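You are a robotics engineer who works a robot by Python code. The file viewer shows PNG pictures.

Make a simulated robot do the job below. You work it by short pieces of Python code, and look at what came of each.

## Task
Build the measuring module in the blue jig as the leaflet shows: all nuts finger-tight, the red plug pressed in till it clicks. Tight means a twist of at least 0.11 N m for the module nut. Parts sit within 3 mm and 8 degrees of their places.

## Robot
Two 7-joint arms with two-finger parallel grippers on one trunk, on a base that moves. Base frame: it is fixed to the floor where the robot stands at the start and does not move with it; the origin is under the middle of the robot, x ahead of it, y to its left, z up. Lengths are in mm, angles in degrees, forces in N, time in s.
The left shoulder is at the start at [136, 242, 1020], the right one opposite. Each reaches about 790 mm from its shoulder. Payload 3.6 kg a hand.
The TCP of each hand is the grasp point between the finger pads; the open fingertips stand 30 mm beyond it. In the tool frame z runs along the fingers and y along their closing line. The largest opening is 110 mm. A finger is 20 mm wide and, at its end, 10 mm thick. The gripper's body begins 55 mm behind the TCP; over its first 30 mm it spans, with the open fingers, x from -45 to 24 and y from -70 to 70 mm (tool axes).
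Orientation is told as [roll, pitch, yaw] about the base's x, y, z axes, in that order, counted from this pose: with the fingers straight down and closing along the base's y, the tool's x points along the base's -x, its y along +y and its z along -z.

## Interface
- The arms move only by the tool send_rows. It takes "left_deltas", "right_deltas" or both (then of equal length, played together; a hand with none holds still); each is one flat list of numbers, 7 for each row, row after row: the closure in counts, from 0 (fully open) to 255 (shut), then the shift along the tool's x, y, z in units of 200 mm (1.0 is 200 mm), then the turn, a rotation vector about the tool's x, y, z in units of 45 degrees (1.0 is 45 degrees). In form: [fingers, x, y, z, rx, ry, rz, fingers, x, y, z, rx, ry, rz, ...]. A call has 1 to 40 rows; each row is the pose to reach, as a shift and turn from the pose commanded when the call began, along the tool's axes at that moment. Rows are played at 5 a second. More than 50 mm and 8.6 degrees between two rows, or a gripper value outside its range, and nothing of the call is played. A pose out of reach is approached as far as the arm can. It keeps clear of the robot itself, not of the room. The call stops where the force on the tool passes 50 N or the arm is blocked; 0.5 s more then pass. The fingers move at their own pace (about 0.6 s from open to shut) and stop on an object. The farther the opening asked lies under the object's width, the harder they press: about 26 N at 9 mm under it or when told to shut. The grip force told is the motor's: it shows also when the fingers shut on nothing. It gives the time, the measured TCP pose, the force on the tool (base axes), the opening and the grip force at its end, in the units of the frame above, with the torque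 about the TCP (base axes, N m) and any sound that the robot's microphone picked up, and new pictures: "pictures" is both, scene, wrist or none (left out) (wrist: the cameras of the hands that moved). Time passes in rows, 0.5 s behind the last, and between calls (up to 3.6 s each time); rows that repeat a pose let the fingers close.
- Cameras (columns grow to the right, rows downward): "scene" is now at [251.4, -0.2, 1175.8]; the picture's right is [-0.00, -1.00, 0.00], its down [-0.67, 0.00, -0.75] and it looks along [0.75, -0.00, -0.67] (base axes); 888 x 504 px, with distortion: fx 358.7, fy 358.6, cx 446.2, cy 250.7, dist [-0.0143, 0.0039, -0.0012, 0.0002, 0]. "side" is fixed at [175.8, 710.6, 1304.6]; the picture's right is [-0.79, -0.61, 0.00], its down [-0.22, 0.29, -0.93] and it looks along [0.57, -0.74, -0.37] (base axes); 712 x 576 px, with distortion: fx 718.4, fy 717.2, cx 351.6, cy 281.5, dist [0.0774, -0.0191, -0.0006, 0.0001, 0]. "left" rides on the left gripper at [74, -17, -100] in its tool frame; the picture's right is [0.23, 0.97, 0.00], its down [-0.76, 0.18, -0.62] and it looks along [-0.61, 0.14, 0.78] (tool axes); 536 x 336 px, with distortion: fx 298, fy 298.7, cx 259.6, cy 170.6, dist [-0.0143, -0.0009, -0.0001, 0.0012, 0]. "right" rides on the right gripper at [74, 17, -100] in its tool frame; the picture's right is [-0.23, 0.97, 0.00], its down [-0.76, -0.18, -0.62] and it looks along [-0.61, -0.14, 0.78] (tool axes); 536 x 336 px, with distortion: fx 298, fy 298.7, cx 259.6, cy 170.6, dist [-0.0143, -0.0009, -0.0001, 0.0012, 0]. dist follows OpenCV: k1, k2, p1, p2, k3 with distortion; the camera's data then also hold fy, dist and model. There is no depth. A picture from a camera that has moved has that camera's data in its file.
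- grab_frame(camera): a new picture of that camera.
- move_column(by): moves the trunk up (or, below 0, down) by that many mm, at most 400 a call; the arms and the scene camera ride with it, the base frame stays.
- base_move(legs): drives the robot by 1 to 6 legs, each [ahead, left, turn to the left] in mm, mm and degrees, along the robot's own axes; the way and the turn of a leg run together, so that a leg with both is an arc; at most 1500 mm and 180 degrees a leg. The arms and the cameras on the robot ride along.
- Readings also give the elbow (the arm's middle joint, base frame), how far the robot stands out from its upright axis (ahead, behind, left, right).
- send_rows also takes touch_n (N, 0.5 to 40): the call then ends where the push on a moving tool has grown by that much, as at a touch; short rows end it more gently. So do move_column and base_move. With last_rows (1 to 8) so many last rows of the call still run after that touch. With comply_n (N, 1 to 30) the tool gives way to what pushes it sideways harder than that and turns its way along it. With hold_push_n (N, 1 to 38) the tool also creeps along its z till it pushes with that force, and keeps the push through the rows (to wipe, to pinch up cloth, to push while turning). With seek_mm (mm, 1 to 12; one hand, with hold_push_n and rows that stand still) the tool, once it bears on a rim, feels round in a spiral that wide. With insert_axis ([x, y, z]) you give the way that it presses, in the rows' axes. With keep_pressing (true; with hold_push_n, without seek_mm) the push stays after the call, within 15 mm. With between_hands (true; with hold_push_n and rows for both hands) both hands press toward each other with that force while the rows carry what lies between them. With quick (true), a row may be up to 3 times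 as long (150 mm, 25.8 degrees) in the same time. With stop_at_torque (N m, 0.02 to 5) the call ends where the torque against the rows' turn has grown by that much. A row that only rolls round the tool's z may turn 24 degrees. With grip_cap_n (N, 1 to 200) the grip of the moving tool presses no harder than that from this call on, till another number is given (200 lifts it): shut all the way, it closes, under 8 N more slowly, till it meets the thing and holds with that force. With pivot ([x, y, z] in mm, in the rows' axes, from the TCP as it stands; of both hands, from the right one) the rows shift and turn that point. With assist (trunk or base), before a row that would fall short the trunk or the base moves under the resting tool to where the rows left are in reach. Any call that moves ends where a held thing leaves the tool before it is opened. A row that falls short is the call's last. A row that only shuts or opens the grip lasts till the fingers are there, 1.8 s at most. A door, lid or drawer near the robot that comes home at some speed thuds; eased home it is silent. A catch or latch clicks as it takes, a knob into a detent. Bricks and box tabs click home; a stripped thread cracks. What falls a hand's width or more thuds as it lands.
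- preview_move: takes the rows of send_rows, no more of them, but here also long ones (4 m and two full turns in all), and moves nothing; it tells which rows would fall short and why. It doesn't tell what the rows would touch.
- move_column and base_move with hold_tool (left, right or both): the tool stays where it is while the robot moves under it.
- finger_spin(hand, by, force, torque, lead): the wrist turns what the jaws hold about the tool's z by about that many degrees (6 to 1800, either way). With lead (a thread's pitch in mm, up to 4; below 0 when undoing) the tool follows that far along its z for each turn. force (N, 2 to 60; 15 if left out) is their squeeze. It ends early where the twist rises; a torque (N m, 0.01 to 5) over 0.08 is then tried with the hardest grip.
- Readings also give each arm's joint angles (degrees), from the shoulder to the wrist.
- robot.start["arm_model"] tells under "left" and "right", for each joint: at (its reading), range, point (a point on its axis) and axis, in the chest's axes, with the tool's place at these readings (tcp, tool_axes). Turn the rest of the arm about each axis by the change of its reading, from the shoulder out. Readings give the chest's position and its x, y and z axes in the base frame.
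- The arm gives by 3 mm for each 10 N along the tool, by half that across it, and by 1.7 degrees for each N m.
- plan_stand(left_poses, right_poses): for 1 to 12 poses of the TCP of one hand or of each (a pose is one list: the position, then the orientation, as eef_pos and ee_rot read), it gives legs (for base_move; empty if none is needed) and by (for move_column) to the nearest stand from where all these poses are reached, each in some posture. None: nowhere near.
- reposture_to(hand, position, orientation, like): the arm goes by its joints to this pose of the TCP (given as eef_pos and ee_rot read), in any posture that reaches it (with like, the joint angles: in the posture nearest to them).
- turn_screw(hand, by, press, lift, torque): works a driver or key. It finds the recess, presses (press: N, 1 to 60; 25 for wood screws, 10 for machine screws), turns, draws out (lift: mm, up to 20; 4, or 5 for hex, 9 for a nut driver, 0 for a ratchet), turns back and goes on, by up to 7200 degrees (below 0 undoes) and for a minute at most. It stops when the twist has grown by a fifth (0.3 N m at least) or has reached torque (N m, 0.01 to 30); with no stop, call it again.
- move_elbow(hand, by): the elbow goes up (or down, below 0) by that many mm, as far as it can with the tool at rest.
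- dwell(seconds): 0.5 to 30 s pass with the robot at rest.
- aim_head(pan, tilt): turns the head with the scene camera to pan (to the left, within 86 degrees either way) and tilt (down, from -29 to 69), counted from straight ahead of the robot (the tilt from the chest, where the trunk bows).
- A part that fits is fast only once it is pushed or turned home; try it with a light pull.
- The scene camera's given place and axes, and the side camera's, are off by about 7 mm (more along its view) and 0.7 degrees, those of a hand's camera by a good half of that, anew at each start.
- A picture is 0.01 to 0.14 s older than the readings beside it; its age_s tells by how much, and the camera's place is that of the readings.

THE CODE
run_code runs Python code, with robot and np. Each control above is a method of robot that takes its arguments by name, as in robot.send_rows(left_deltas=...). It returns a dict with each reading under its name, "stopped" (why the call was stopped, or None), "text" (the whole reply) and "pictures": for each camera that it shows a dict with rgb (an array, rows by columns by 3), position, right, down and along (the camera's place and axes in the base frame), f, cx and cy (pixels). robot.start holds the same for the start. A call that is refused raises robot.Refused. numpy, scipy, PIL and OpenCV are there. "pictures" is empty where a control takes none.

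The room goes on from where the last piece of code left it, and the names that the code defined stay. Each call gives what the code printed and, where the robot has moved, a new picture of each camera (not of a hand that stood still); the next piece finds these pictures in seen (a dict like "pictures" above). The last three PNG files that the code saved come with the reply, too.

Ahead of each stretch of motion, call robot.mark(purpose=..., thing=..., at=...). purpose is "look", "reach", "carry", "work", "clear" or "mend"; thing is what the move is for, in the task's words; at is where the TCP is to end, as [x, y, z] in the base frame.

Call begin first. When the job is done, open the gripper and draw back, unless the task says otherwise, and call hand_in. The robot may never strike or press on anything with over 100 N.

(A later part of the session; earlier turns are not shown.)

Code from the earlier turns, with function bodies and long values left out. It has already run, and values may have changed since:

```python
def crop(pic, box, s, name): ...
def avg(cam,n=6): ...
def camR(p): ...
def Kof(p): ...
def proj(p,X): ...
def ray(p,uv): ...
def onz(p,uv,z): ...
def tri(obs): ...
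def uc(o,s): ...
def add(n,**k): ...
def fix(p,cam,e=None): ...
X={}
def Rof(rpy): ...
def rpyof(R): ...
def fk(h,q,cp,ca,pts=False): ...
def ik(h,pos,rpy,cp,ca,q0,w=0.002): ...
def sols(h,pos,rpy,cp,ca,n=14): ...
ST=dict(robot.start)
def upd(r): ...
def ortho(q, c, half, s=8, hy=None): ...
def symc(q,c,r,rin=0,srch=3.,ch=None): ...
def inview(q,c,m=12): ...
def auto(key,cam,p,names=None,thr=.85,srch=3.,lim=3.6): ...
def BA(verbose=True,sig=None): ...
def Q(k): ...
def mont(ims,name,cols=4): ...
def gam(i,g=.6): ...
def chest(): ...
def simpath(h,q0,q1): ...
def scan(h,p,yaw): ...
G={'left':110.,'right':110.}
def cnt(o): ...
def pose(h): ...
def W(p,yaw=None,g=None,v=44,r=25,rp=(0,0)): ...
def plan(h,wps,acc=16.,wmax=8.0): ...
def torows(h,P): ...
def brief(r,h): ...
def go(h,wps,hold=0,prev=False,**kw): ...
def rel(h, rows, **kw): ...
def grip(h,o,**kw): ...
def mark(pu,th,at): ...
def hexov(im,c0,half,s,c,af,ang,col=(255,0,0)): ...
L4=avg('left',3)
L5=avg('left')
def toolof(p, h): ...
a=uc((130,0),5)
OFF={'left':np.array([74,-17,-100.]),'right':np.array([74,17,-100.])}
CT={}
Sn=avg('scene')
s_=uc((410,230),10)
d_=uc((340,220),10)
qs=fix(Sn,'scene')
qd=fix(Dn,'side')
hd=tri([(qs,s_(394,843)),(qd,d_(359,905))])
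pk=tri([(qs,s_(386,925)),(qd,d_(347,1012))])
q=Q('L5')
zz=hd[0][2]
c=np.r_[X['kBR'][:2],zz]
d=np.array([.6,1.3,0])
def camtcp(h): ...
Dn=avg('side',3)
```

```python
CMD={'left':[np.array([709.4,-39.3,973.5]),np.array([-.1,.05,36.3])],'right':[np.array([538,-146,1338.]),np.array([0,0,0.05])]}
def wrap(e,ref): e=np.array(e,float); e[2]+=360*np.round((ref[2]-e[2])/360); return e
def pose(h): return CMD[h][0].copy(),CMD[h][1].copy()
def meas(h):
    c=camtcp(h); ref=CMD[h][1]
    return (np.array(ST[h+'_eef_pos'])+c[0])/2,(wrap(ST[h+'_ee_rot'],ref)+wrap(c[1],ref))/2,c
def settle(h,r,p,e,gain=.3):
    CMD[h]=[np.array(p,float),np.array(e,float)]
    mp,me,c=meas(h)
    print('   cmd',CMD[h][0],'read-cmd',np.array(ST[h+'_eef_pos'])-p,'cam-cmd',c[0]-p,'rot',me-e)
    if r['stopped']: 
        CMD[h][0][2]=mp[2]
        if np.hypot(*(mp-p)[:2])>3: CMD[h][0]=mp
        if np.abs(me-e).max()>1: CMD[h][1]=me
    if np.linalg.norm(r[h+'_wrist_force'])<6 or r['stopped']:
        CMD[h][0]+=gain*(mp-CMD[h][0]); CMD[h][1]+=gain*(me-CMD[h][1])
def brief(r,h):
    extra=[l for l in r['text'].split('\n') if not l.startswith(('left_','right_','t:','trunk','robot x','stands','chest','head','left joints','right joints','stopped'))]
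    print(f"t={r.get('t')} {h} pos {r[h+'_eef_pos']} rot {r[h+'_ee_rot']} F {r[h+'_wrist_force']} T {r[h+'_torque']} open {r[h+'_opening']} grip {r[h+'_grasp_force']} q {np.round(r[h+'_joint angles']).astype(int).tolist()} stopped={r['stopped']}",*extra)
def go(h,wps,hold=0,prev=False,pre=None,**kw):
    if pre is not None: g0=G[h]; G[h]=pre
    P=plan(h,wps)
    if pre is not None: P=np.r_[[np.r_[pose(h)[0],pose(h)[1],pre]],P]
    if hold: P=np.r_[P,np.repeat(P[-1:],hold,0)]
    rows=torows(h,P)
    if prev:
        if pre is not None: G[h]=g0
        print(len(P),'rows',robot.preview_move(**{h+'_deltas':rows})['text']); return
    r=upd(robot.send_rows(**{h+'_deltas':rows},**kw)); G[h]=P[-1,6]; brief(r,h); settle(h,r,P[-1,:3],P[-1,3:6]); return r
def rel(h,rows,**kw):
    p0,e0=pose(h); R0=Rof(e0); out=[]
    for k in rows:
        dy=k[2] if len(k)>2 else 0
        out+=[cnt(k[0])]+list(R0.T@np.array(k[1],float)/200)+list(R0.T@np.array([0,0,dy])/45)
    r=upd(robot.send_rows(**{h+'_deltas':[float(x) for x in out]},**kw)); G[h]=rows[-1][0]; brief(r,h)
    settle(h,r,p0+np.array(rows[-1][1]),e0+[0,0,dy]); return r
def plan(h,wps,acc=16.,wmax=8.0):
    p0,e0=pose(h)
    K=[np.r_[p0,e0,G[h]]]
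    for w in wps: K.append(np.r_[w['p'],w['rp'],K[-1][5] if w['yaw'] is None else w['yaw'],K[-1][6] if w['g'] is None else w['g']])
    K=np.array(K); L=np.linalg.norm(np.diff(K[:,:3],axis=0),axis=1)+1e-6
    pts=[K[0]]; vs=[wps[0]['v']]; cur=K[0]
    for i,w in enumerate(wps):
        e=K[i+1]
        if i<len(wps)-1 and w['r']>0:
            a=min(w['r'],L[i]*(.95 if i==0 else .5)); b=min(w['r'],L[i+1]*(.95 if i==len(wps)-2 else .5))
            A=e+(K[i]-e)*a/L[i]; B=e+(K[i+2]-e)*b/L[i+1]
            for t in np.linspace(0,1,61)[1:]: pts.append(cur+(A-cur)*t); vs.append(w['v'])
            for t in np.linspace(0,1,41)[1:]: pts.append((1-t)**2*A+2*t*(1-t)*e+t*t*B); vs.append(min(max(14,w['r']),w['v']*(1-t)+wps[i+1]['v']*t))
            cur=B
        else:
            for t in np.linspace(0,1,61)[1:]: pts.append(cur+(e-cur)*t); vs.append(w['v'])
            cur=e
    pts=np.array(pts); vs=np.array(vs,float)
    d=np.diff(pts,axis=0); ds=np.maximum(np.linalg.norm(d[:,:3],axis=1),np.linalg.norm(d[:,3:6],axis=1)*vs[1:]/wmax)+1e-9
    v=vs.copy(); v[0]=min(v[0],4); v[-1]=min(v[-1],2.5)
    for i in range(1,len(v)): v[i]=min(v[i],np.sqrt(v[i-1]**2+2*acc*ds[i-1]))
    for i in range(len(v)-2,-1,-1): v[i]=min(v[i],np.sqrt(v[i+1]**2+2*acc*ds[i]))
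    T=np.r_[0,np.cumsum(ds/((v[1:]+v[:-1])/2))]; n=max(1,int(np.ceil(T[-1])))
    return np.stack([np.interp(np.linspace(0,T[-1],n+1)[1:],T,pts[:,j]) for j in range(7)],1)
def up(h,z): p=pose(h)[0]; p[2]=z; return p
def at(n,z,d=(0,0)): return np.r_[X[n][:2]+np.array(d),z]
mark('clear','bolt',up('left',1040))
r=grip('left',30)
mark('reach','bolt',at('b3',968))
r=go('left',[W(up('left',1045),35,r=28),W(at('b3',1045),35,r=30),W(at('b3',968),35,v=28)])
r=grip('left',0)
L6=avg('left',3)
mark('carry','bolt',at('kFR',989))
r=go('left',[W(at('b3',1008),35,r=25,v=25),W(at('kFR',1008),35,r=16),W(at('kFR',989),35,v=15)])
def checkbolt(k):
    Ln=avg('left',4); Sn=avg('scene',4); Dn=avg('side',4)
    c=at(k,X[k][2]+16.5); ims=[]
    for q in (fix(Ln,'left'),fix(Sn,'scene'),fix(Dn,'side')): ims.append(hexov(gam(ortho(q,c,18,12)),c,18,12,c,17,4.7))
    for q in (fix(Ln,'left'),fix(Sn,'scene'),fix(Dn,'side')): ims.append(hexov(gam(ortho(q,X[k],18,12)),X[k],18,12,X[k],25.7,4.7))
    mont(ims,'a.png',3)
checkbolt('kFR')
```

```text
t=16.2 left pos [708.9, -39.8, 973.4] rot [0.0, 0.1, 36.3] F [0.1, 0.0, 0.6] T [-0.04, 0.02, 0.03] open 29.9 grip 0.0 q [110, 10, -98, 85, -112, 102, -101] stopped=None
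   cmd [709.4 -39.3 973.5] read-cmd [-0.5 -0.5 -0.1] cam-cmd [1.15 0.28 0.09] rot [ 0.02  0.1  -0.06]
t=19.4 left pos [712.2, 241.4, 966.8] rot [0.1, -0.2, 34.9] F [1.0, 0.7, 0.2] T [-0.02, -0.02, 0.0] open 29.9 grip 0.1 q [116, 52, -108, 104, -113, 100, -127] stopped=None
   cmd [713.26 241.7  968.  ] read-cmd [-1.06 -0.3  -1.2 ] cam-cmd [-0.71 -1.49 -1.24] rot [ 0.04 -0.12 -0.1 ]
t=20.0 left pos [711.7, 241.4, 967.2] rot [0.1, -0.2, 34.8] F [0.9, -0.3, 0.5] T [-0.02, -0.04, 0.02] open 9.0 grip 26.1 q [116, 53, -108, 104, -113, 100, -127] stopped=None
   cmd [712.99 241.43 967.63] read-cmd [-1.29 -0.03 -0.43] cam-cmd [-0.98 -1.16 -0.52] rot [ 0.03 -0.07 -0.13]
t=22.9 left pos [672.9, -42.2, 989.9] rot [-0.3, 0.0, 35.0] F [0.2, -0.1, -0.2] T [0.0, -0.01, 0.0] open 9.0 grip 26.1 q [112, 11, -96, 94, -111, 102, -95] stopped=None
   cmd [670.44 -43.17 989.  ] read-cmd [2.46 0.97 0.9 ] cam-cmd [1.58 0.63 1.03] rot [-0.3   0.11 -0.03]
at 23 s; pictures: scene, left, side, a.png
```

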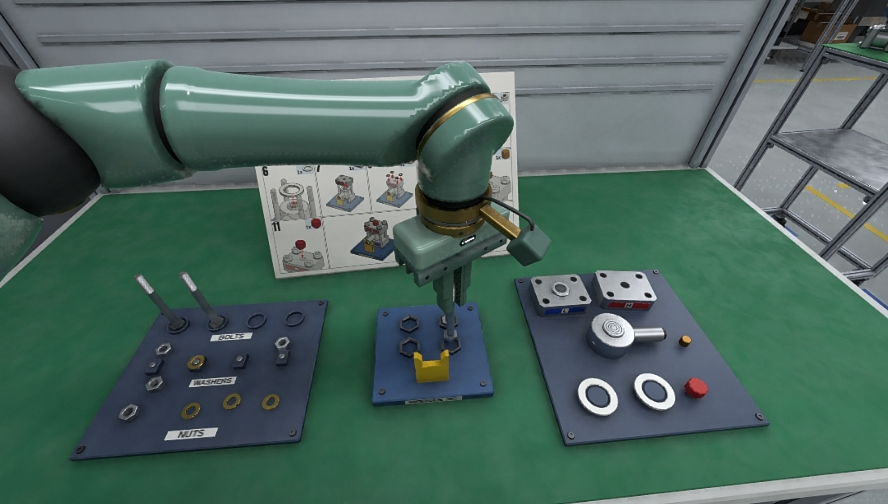

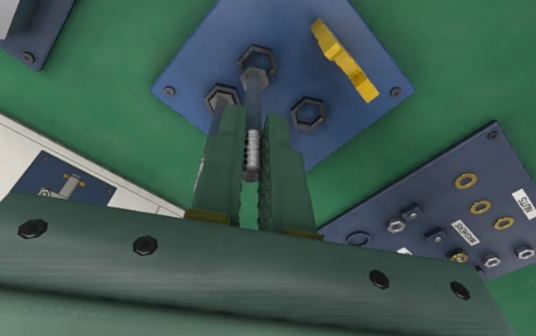

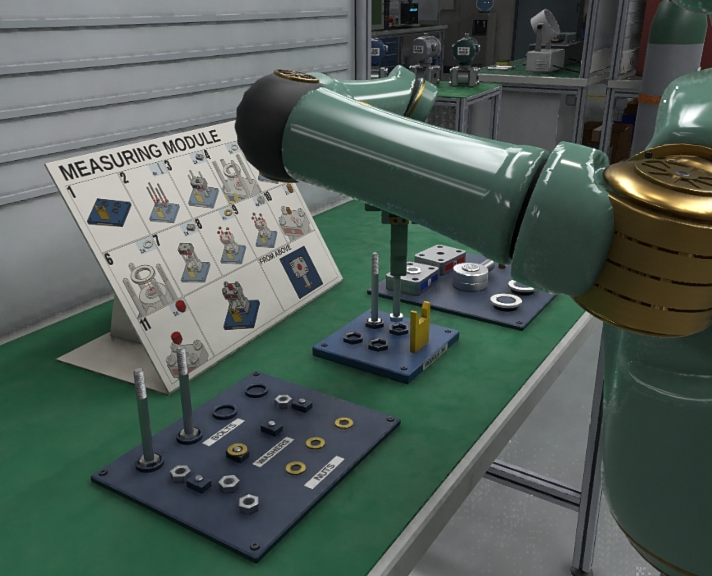

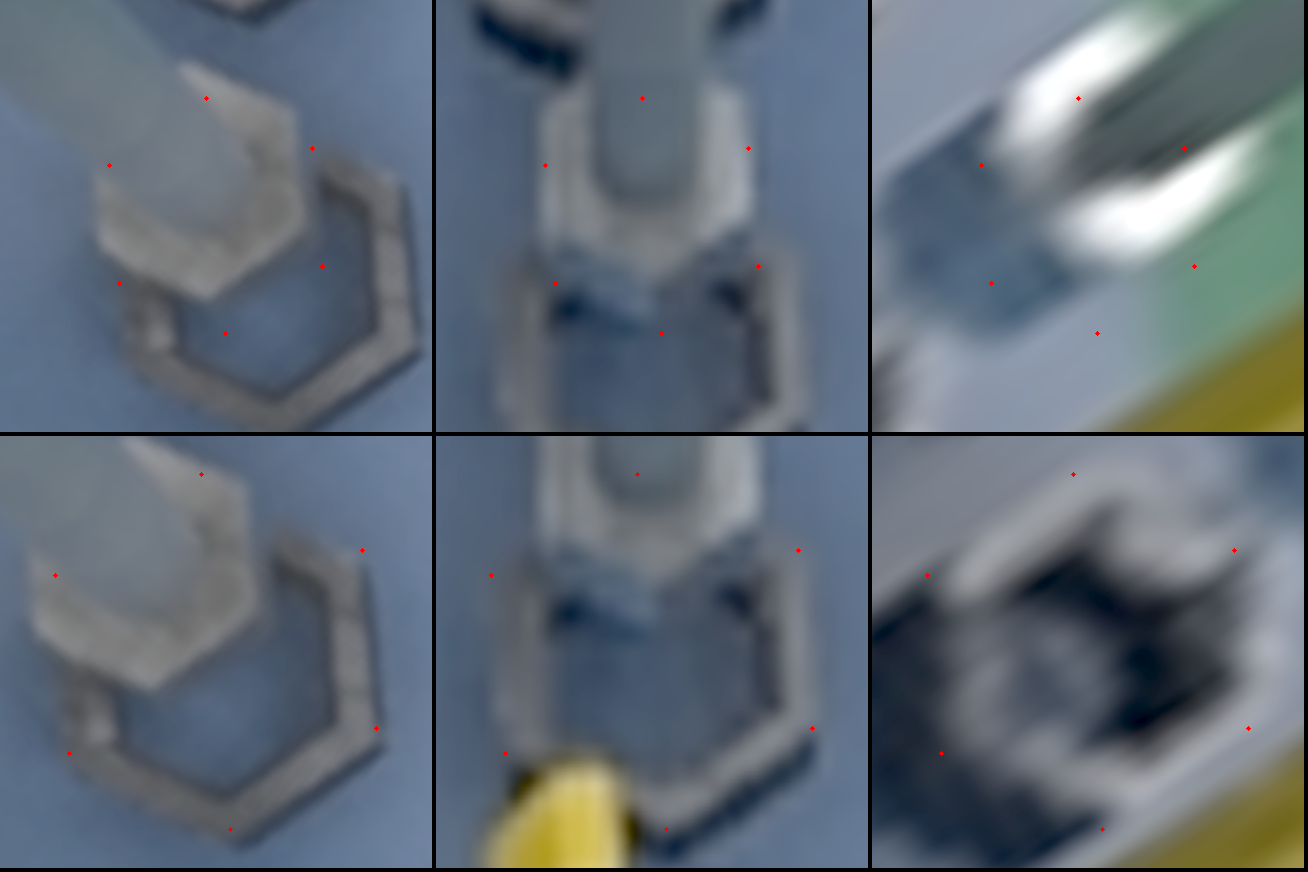

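```python
def settle(h,r,p,e,gain=.8):
    CMD[h]=[np.array(p,float),np.array(e,float)]
    mp,me,c=meas(h); mp=.35*np.array(ST[h+'_eef_pos'])+.65*c[0]
    print('   cmd',CMD[h][0],'read-cmd',np.array(ST[h+'_eef_pos'])-p,'cam-cmd',c[0]-p,'rot',me-e)
    if r['stopped']: CMD[h]=[mp,me]
    elif np.linalg.norm(r[h+'_wrist_force'])<3:
        CMD[h][0]+=gain*(mp-CMD[h][0]); CMD[h][1]+=.4*(me-CMD[h][1])
mark('carry','bolt',at('kFR',973))
d=np.array([-2.6,-.9,0])
r=rel('left',[(0,d*min(1,z/7)+[0,0,-z]) for z in (4,8,11,13.5,15.5,17,18.2,19.4)],touch_n=4)
Dn=avg('side',3); crop(Dn,(340,240,420,360),8,'b.png')
```

```text
t=25.0 left pos [669.0, -43.4, 973.7] rot [-0.1, -0.1, 34.9] F [0.1, -0.4, -1.1] T [0.03, 0.0, 0.02] open 9.0 grip 26.4 q [110, 11, -97, 95, -112, 101, -93] stopped=stopped in row 8 (left hand): the force on the tool changed by as much as was asked; the commanded pose now lies on the row's line, as far along as the tool got
   cmd [668.44 -43.83 969.89] read-cmd [0.56 0.43 3.81] cam-cmd [ 1.23 -0.1   6.19] rot [-0.07 -0.06 -0.06]
at 25 s; pictures: scene, left, side, b.png
```

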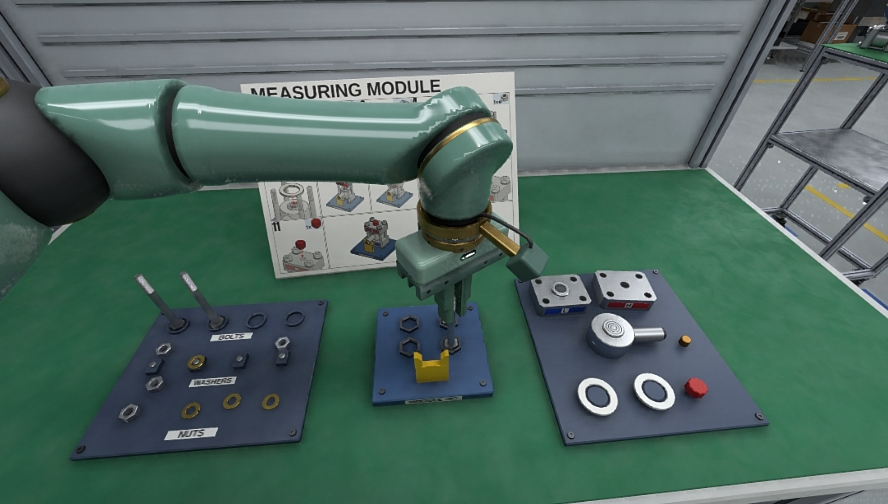

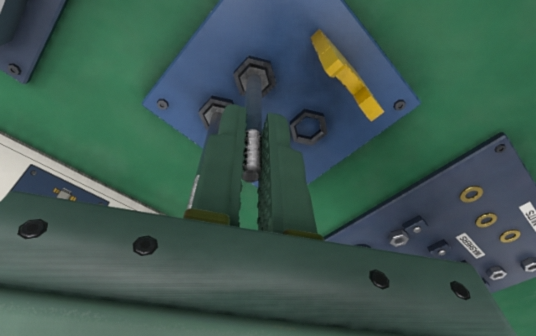

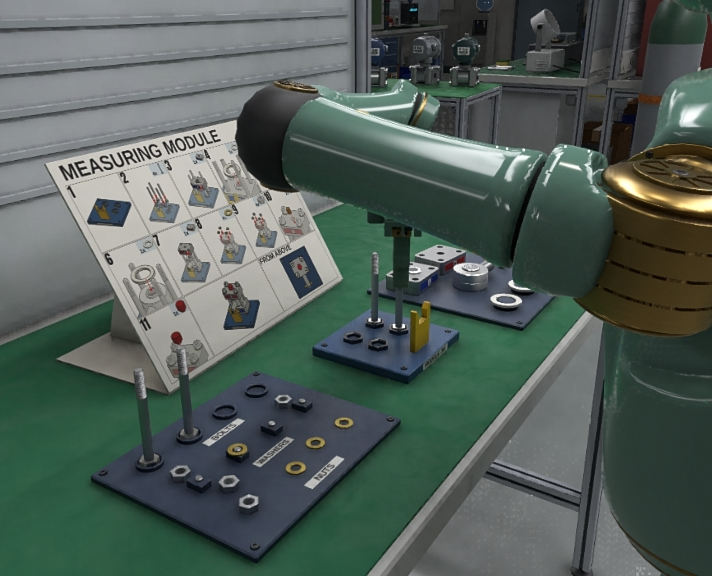

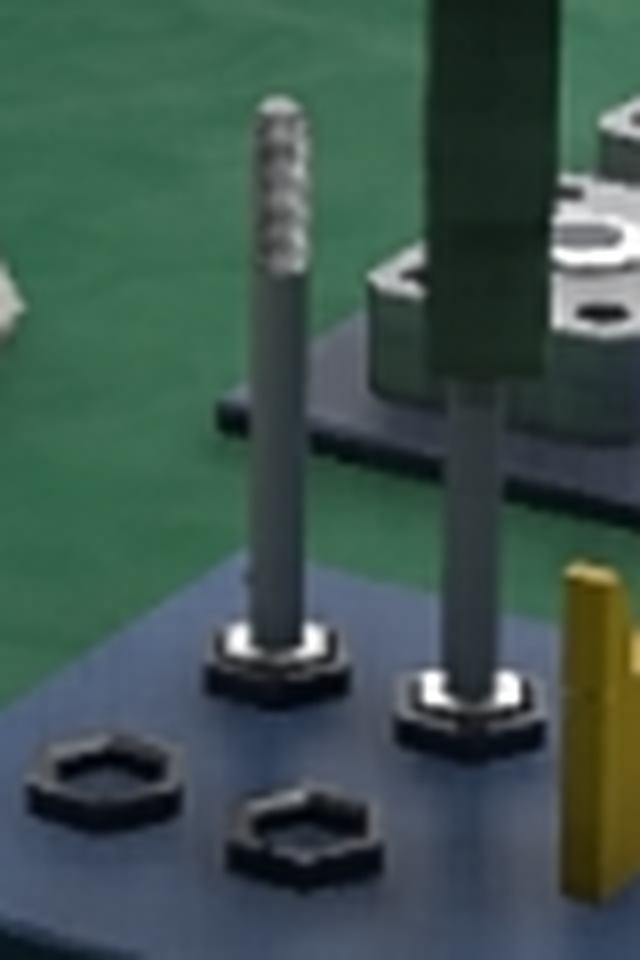

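```python
def settle(h,r,p,e,gain=.6):
    CMD[h]=[np.array(p,float),np.array(e,float)]
    mp,me,c=meas(h)
    print('   cmd',CMD[h][0],'read-cmd',np.array(ST[h+'_eef_pos'])-p,'cam-cmd',c[0]-p,'rot',me-e)
    if r['stopped']: CMD[h]=[mp,me]
    elif np.linalg.norm(r[h+'_wrist_force'])<3:
        CMD[h][0]+=gain*(mp-CMD[h][0]); CMD[h][1]+=.4*(me-CMD[h][1])
CMD['left'][0][2]=974
def nextbolt(b,k,dyaw):
    mark('clear','bolt',up('left',1040))
    grip('left',30)
    mark('reach','bolt',at(b,968))
    go('left',[W(up('left',1045),35,r=28),W(at(b,1045),35,r=30),W(at(b,968),35,v=28)])
    grip('left',0)
    mark('carry','bolt',at(k,989))
    go('left',[W(up('left',1008),35,r=25,v=25),W(at(k,1008),35+dyaw,r=16),W(at(k,989),35+dyaw,v=15)])
    checkbolt(k)
nextbolt('b2','kBL',-1)
```

```text
t=25.5 left pos [668.5, -43.5, 973.2] rot [-0.1, 0.0, 34.9] F [-0.1, -0.4, -0.1] T [-0.01, 0.04, 0.04] open 30.2 grip 0.0 q [110, 11, -97, 95, -112, 101, -93] stopped=None
   cmd [669.44 -43.74 974.  ] read-cmd [-0.94  0.24 -0.8 ] cam-cmd [-0.21 -0.28  1.56] rot [0.01 0.06 0.  ]
t=29.0 left pos [705.7, 297.6, 967.6] rot [0.1, -0.1, 35.4] F [-0.1, -0.6, 1.0] T [-0.01, -0.02, -0.04] open 30.2 grip 0.0 q [118, 60, -110, 103, -114, 101, -135] stopped=None
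   cmd [708.86 296.93 968.  ] read-cmd [-3.16  0.67 -0.4 ] cam-cmd [-2.76 -0.84  0.69] rot [-0.01 -0.1   0.42]
t=29.7 left pos [706.1, 297.8, 968.0] rot [0.1, -0.2, 35.4] F [-0.1, -0.4, 0.6] T [0.02, -0.06, 0.0] open 9.0 grip 25.7 q [118, 60, -110, 103, -114, 101, -135] stopped=None
   cmd [707.08 296.88 968.09] read-cmd [-0.98  0.92 -0.09] cam-cmd [-0.54 -0.51  0.97] rot [-0.03 -0.14  0.25]
t=32.5 left pos [704.8, 16.3, 990.0] rot [0.2, 0.2, 34.1] F [0.3, 0.0, 0.0] T [0.03, 0.02, -0.02] open 9.0 grip 25.9 q [113, 19, -99, 94, -110, 102, -105] stopped=None
   cmd [704.72  16.07 989.  ] read-cmd [0.08 0.23 1.  ] cam-cmd [-0.02 -1.08  1.12] rot [0.11 0.25 0.1 ]
at 32 s; pictures: scene, left, side, a.png
```

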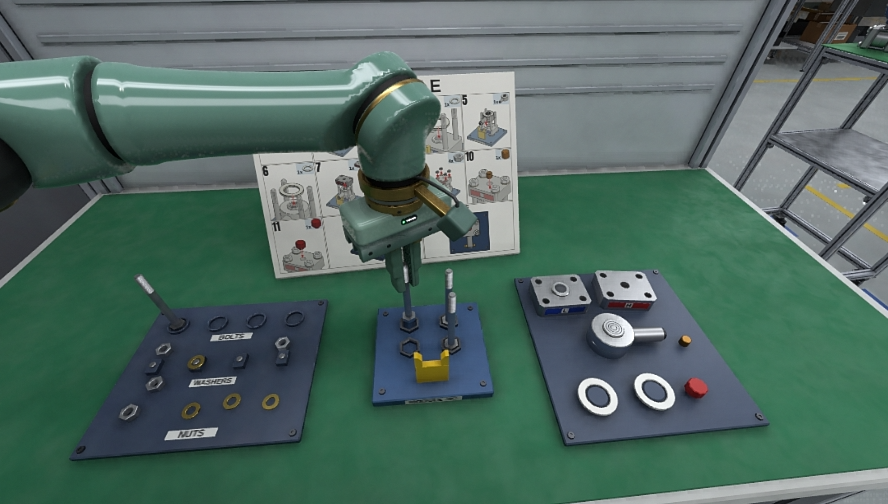

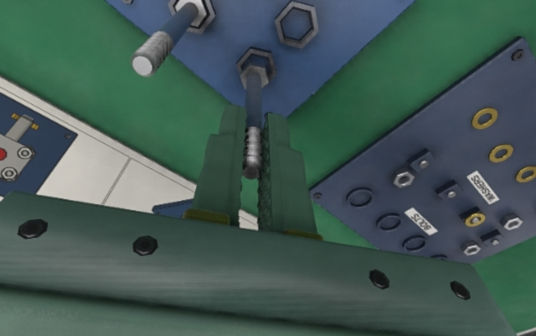

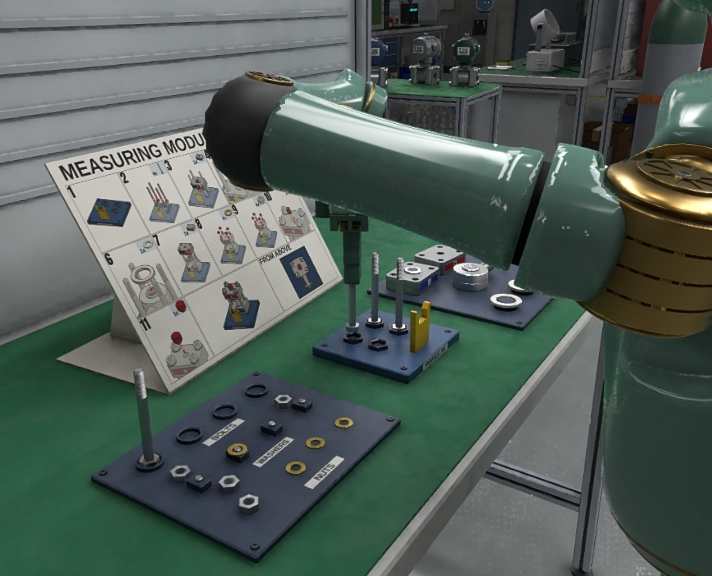

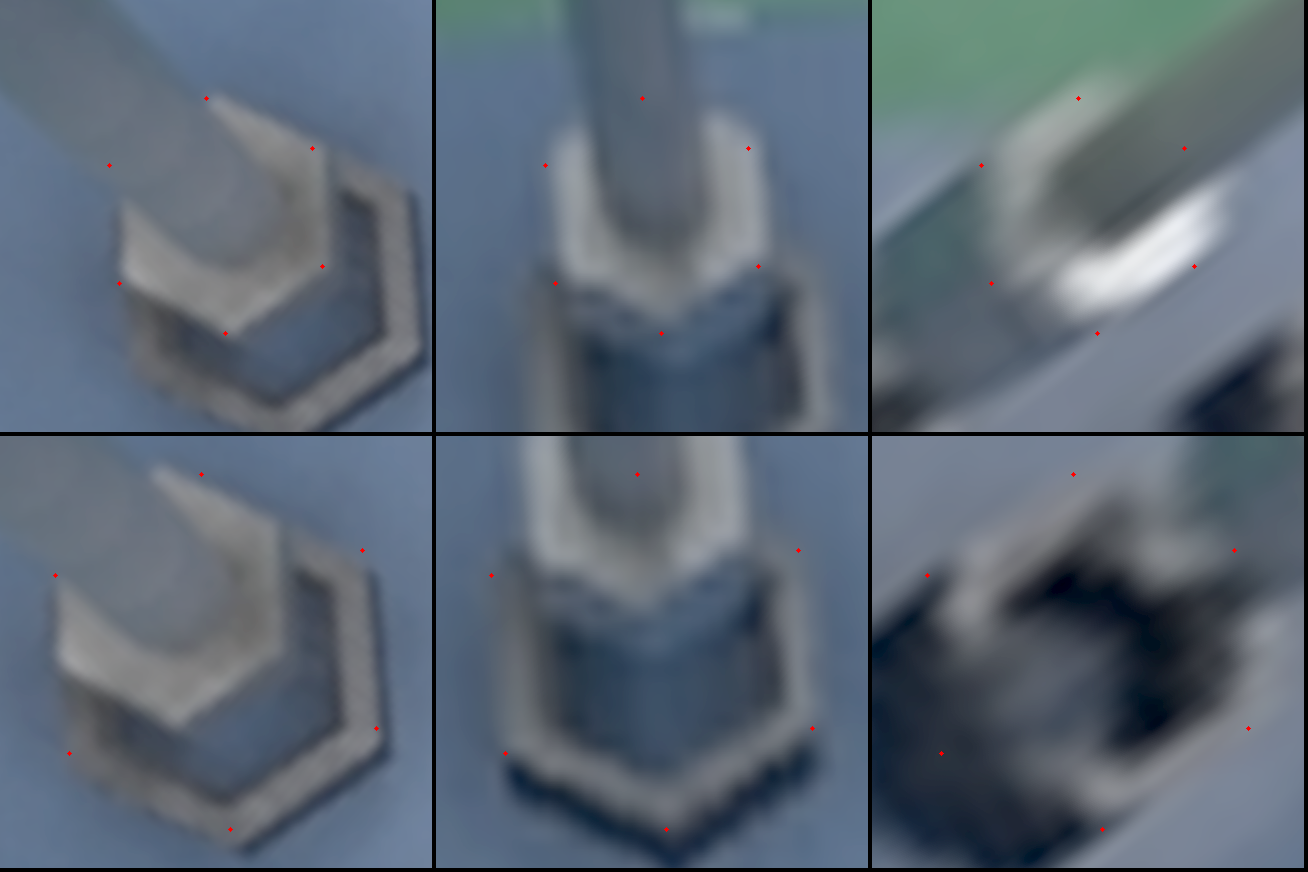

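```python
def seatbolt(k,d):
    mark('carry','bolt',at(k,973)); d=np.r_[d,0]
    return rel('left',[(0,d*min(1,z/7)+[0,0,-z]) for z in (4,8,11,13.5,15.5,17,18.2,19.4)],touch_n=4)
r=seatbolt('kBL',[-.9,.5])
Dn=avg('side',3); crop(Dn,(330,240,420,360),8,'b.png')
if r['stopped'] and pose('left')[0][2]<976.5:
    nextbolt('b1','kFL',2.5)
```

```text
t=33.9 left pos [704.6, 16.7, 978.8] rot [0.2, 0.2, 34.1] F [-0.5, -0.7, 0.0] T [-0.04, 0.08, -0.01] open 9.0 grip 25.8 q [112, 19, -99, 94, -111, 101, -104] stopped=stopped in row 5 (left hand): the force on the tool changed by as much as was asked; the commanded pose now lies on the row's line, as far along as the tool got
   cmd [703.84  16.32 970.24] read-cmd [0.76 0.38 8.56] cam-cmd [0.45 0.31 9.61] rot [0.13 0.08 0.01]
at 34 s; pictures: scene, left, side, b.png
```

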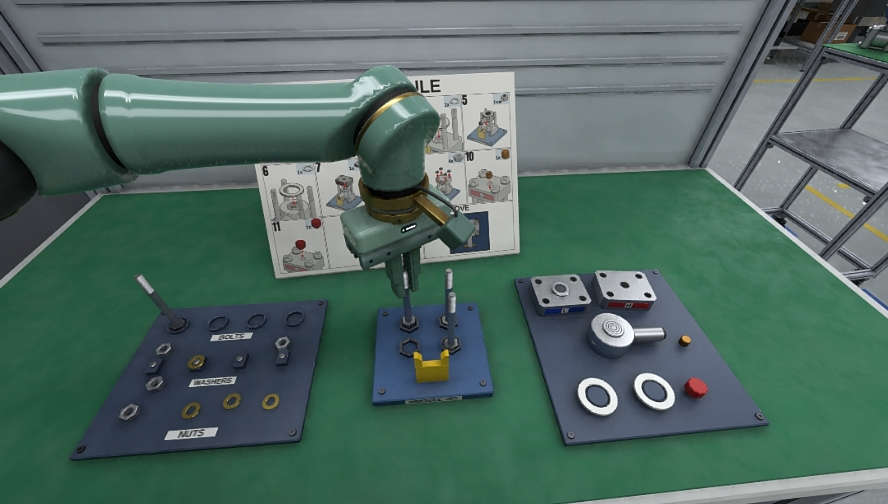

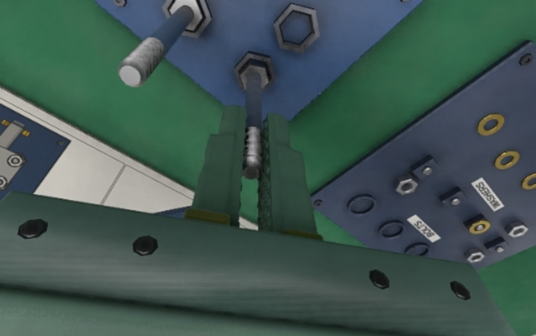

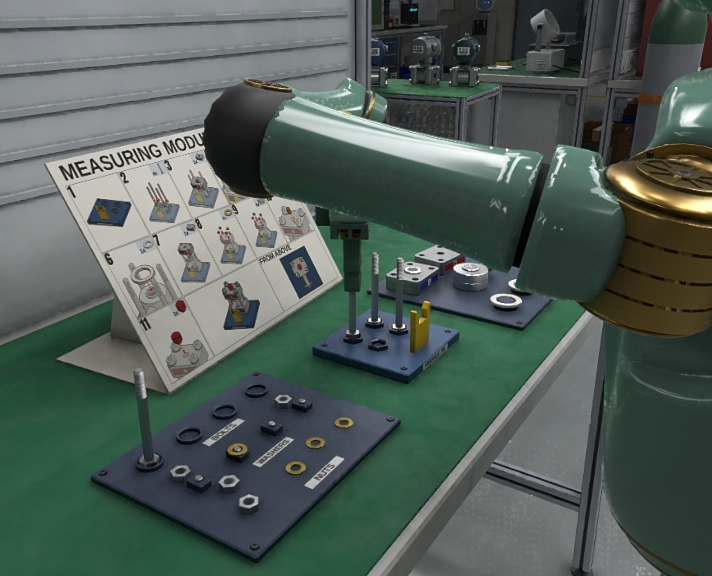

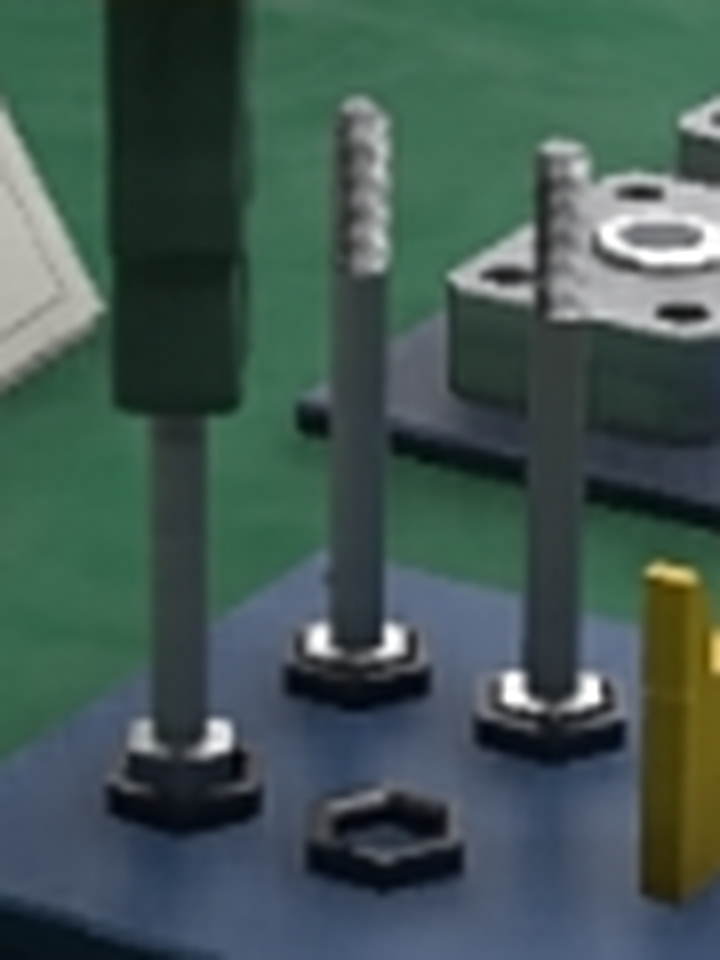

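```python
def checkbolt(k,h=16.5):
    Ln=avg('left',4); Sn=avg('scene',4); Dn=avg('side',4)
    c=at(k,X[k][2]+h); ims=[]
    for q in (fix(Ln,'left'),fix(Sn,'scene'),fix(Dn,'side')): ims.append(hexov(gam(ortho(q,c,18,12)),c,18,12,c,17,4.7))
    for q in (fix(Ln,'left'),fix(Sn,'scene'),fix(Dn,'side')): ims.append(hexov(gam(ortho(q,X[k],18,12)),X[k],18,12,X[k],25.7,4.7))
    mont(ims,'a.png',3)
checkbolt('kBL',6.3)
```

```text
at 34 s; pictures: a.png
```

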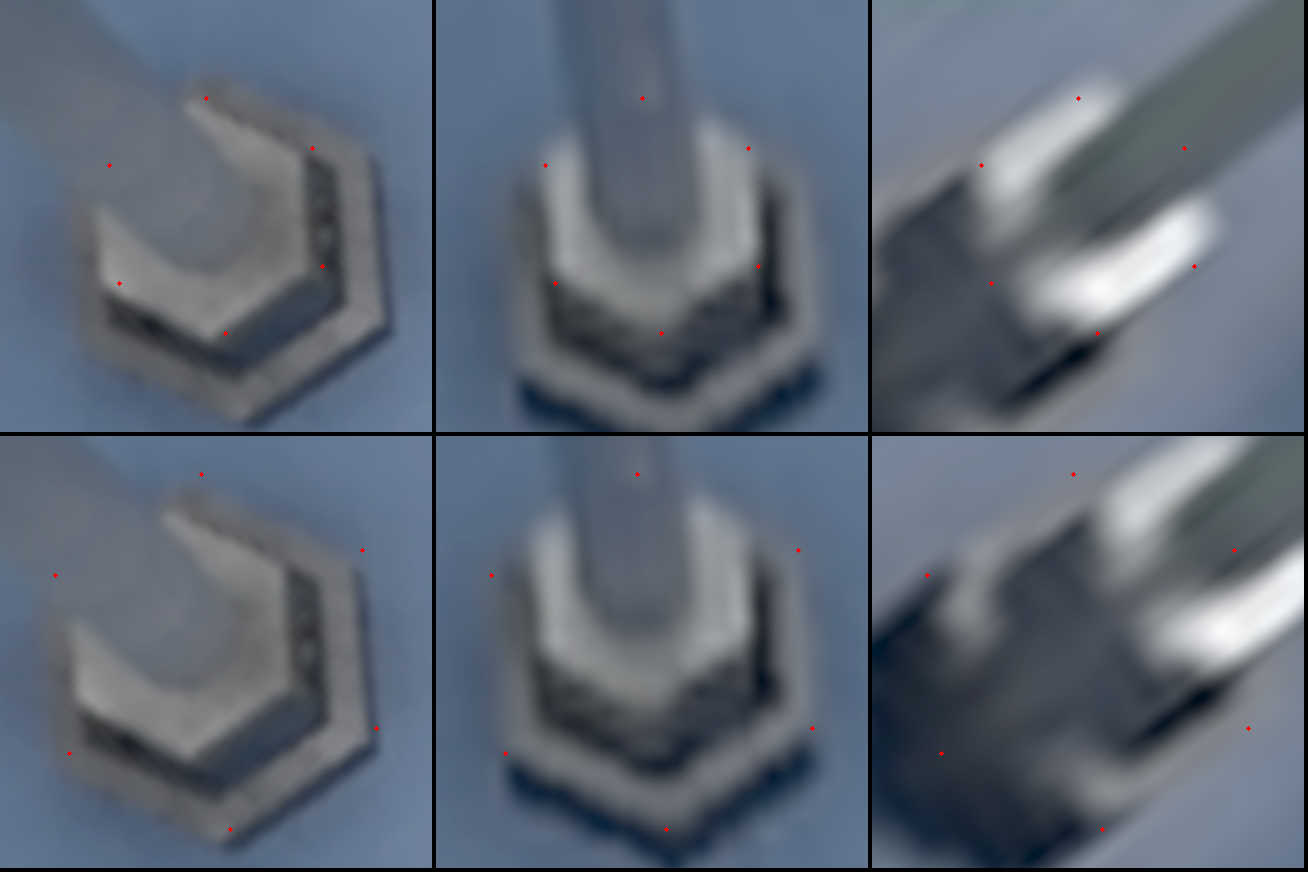

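```python
mark('carry','bolt',at('kBL',973))
d=np.array([-.9,-.3,0])
r=rel('left',[(0,d+[0,0,-z]) for z in (0,1.5,3,4.5,6,7.3,8.5)],touch_n=6)
Dn=avg('side',3); crop(Dn,(330,240,420,360),8,'b.png')
if r['stopped'] and pose('left')[0][2]<976.5:
    nextbolt('b1','kFL',2.5)
```

```text
t=35.9 left pos [703.2, 16.1, 975.4] rot [0.2, 0.1, 34.1] F [-0.5, -0.1, 0.0] T [-0.03, 0.06, 0.0] open 9.0 grip 25.7 q [112, 19, -100, 94, -111, 100, -103] stopped=stopped in row 7 (left hand): the force on the tool changed by as much as was asked; the commanded pose now lies on the row's line, as far along as the tool got
   cmd [703.54  16.36 970.82] read-cmd [-0.34 -0.26  4.58] cam-cmd [ 0.4  -0.54  4.29] rot [-0.05 -0.05 -0.03]
t=36.5 left pos [703.4, 16.2, 975.3] rot [0.2, 0.1, 34.1] F [0.3, 0.8, -0.9] T [-0.06, 0.01, 0.04] open 30.0 grip 0.0 q [111, 19, -100, 94, -111, 100, -103] stopped=None
   cmd [703.57  15.96 975.26] read-cmd [-0.17  0.24  0.04] cam-cmd [ 0.5  -0.03 -0.28] rot [0.01 0.01 0.01]
t=39.8 left pos [701.7, 352.8, 967.4] rot [0.0, -0.1, 34.8] F [0.0, 0.1, -0.2] T [0.01, 0.0, 0.01] open 30.0 grip 0.0 q [121, 66, -113, 100, -114, 101, -144] stopped=None
   cmd [704.33 351.55 968.  ] read-cmd [-2.63  1.25 -0.6 ] cam-cmd [-0.34  0.71  0.18] rot [-0.08 -0.06 -0.22]
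t=40.3 left pos [702.3, 352.6, 967.7] rot [0.0, -0.1, 34.8] F [-0.4, -0.8, 0.6] T [0.01, 0.01, 0.0] open 8.6 grip 26.2 q [121, 66, -113, 100, -114, 101, -144] stopped=None
   cmd [703.44 352.14 967.87] read-cmd [-1.14  0.46 -0.17] cam-cmd [0.   0.24 0.69] rot [-0.03 -0.03 -0.14]
t=43.3 left pos [668.0, 13.4, 988.5] rot [0.2, 0.0, 37.3] F [0.1, -1.2, -0.5] T [-0.01, 0.01, 0.0] open 8.6 grip 26.6 q [113, 21, -98, 102, -111, 102, -94] stopped=None
   cmd [665.84  12.77 989.  ] read-cmd [ 2.16  0.63 -0.5 ] cam-cmd [2.65 0.62 0.5 ] rot [ 0.19  0.02 -0.18]
at 43 s; pictures: scene, left, side, b.png, a.png
```

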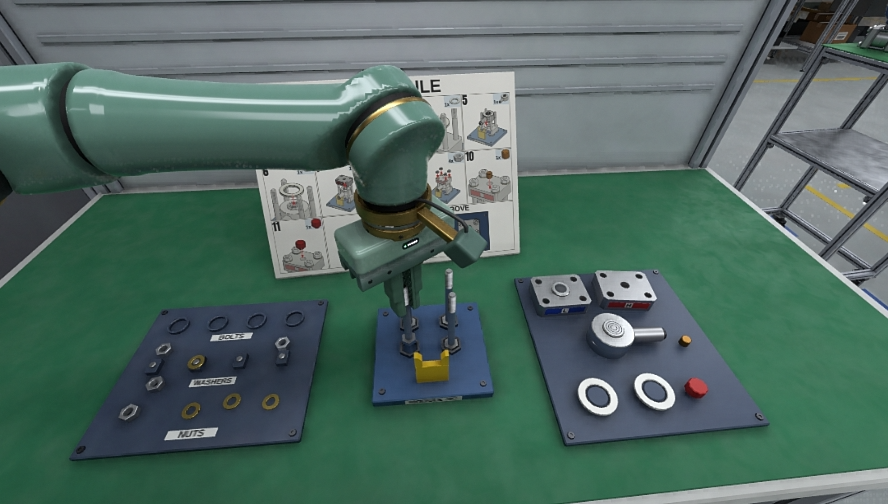

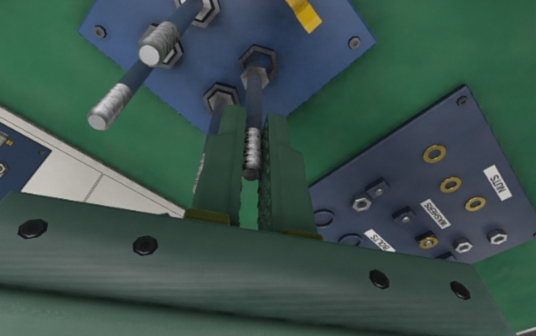

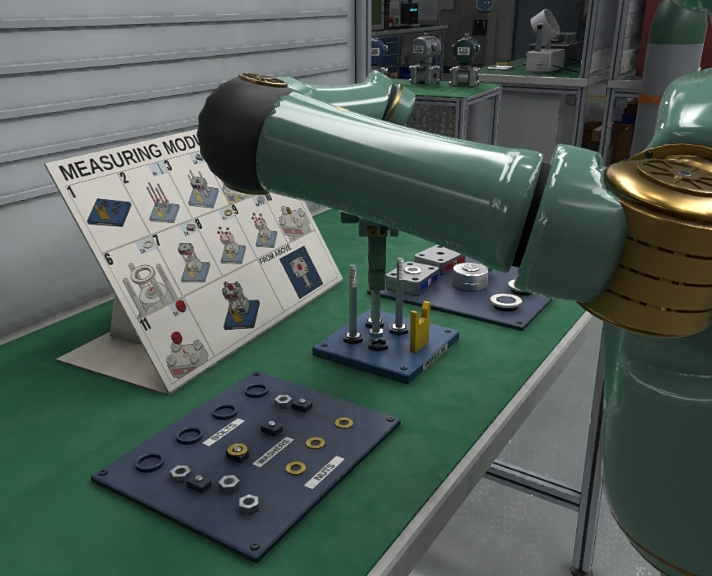

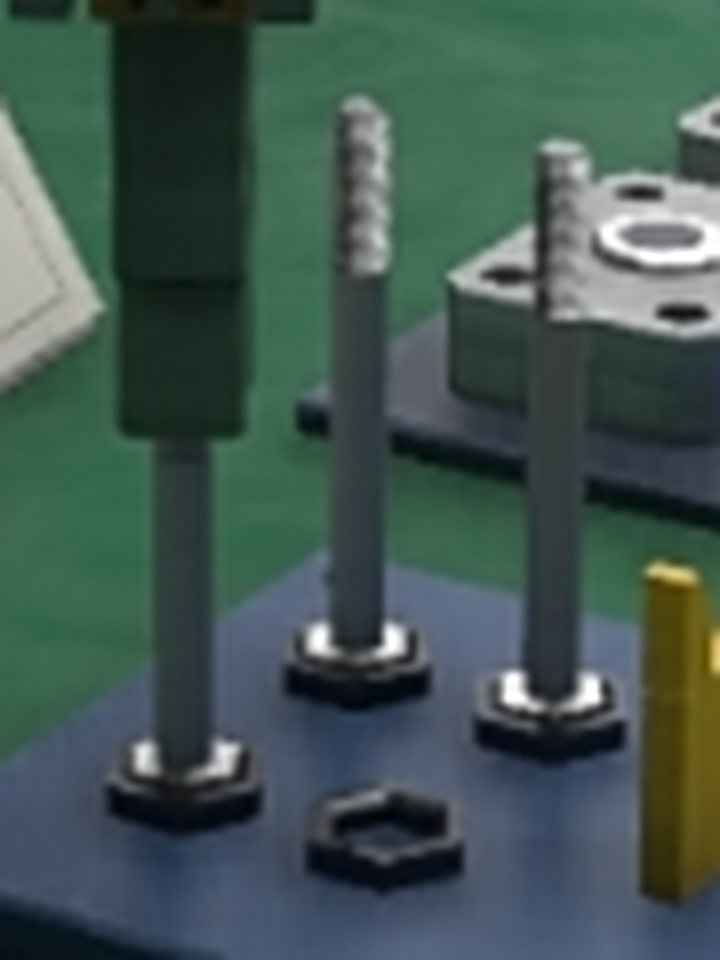

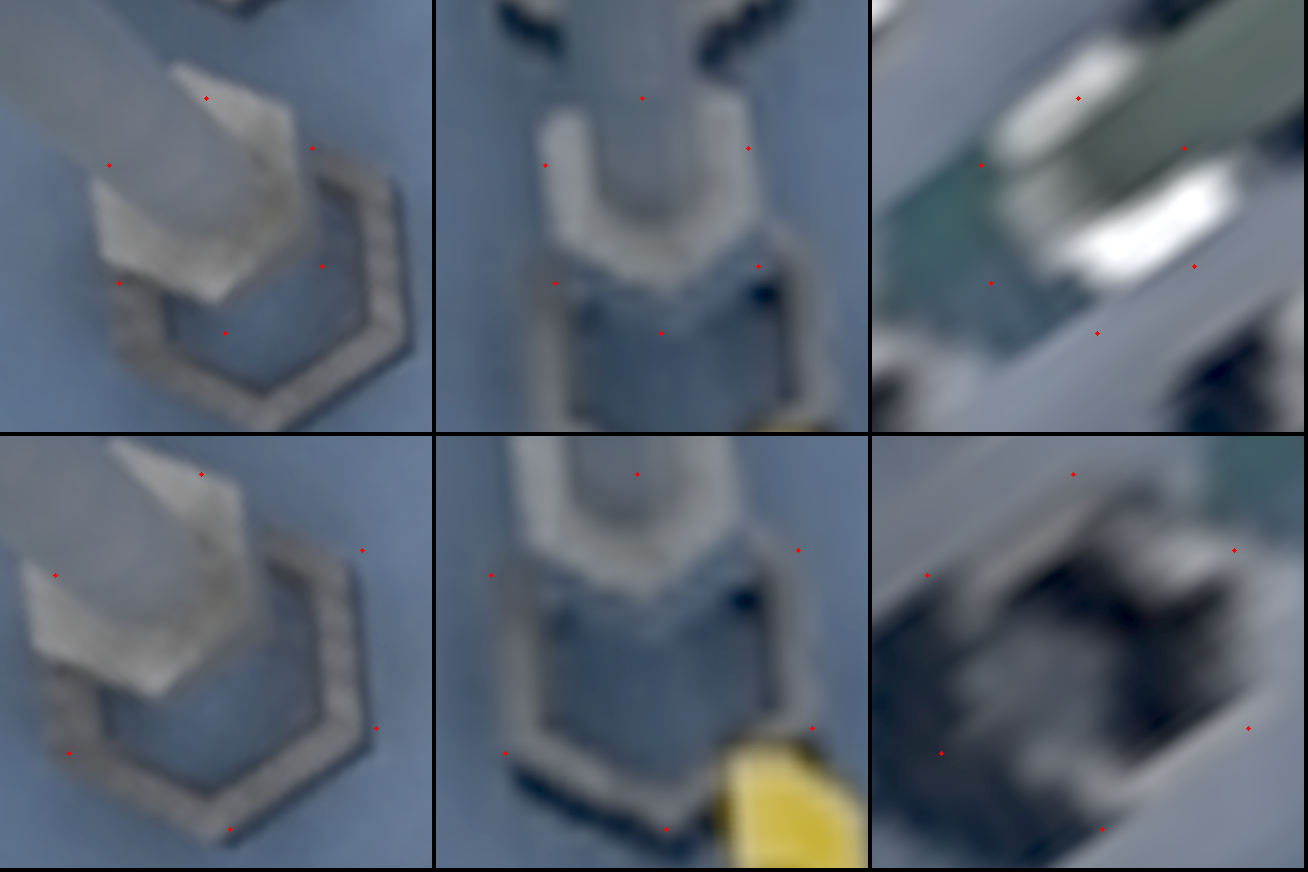

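```python
mark('carry','bolt',at('kFL',973)); d=np.array([-3.3,-.1,0])
r=rel('left',[(0,d*min(1,z/7)+[0,0,-z],-2*min(1,z/7)) for z in (4,8,11,13.5,15.5,17,18.2,19.4)],touch_n=5)
Dn=avg('side',3); crop(Dn,(330,240,420,360),8,'b.png')
```

```text
t=45.3 left pos [663.6, 13.1, 973.6] rot [0.3, 0.1, 35.4] F [0.7, -0.2, -0.1] T [0.02, 0.02, 0.04] open 8.6 grip 25.8 q [111, 21, -98, 104, -112, 101, -94] stopped=stopped in row 8 (left hand): the force on the tool changed by as much as was asked; the commanded pose now lies on the row's line, as far along as the tool got
   cmd [663.98  13.05 969.6 ] read-cmd [-0.38  0.05  4.  ] cam-cmd [ 0.4  -0.84  5.36] rot [0.15 0.11 0.04]
at 45 s; pictures: scene, left, side, b.png
```

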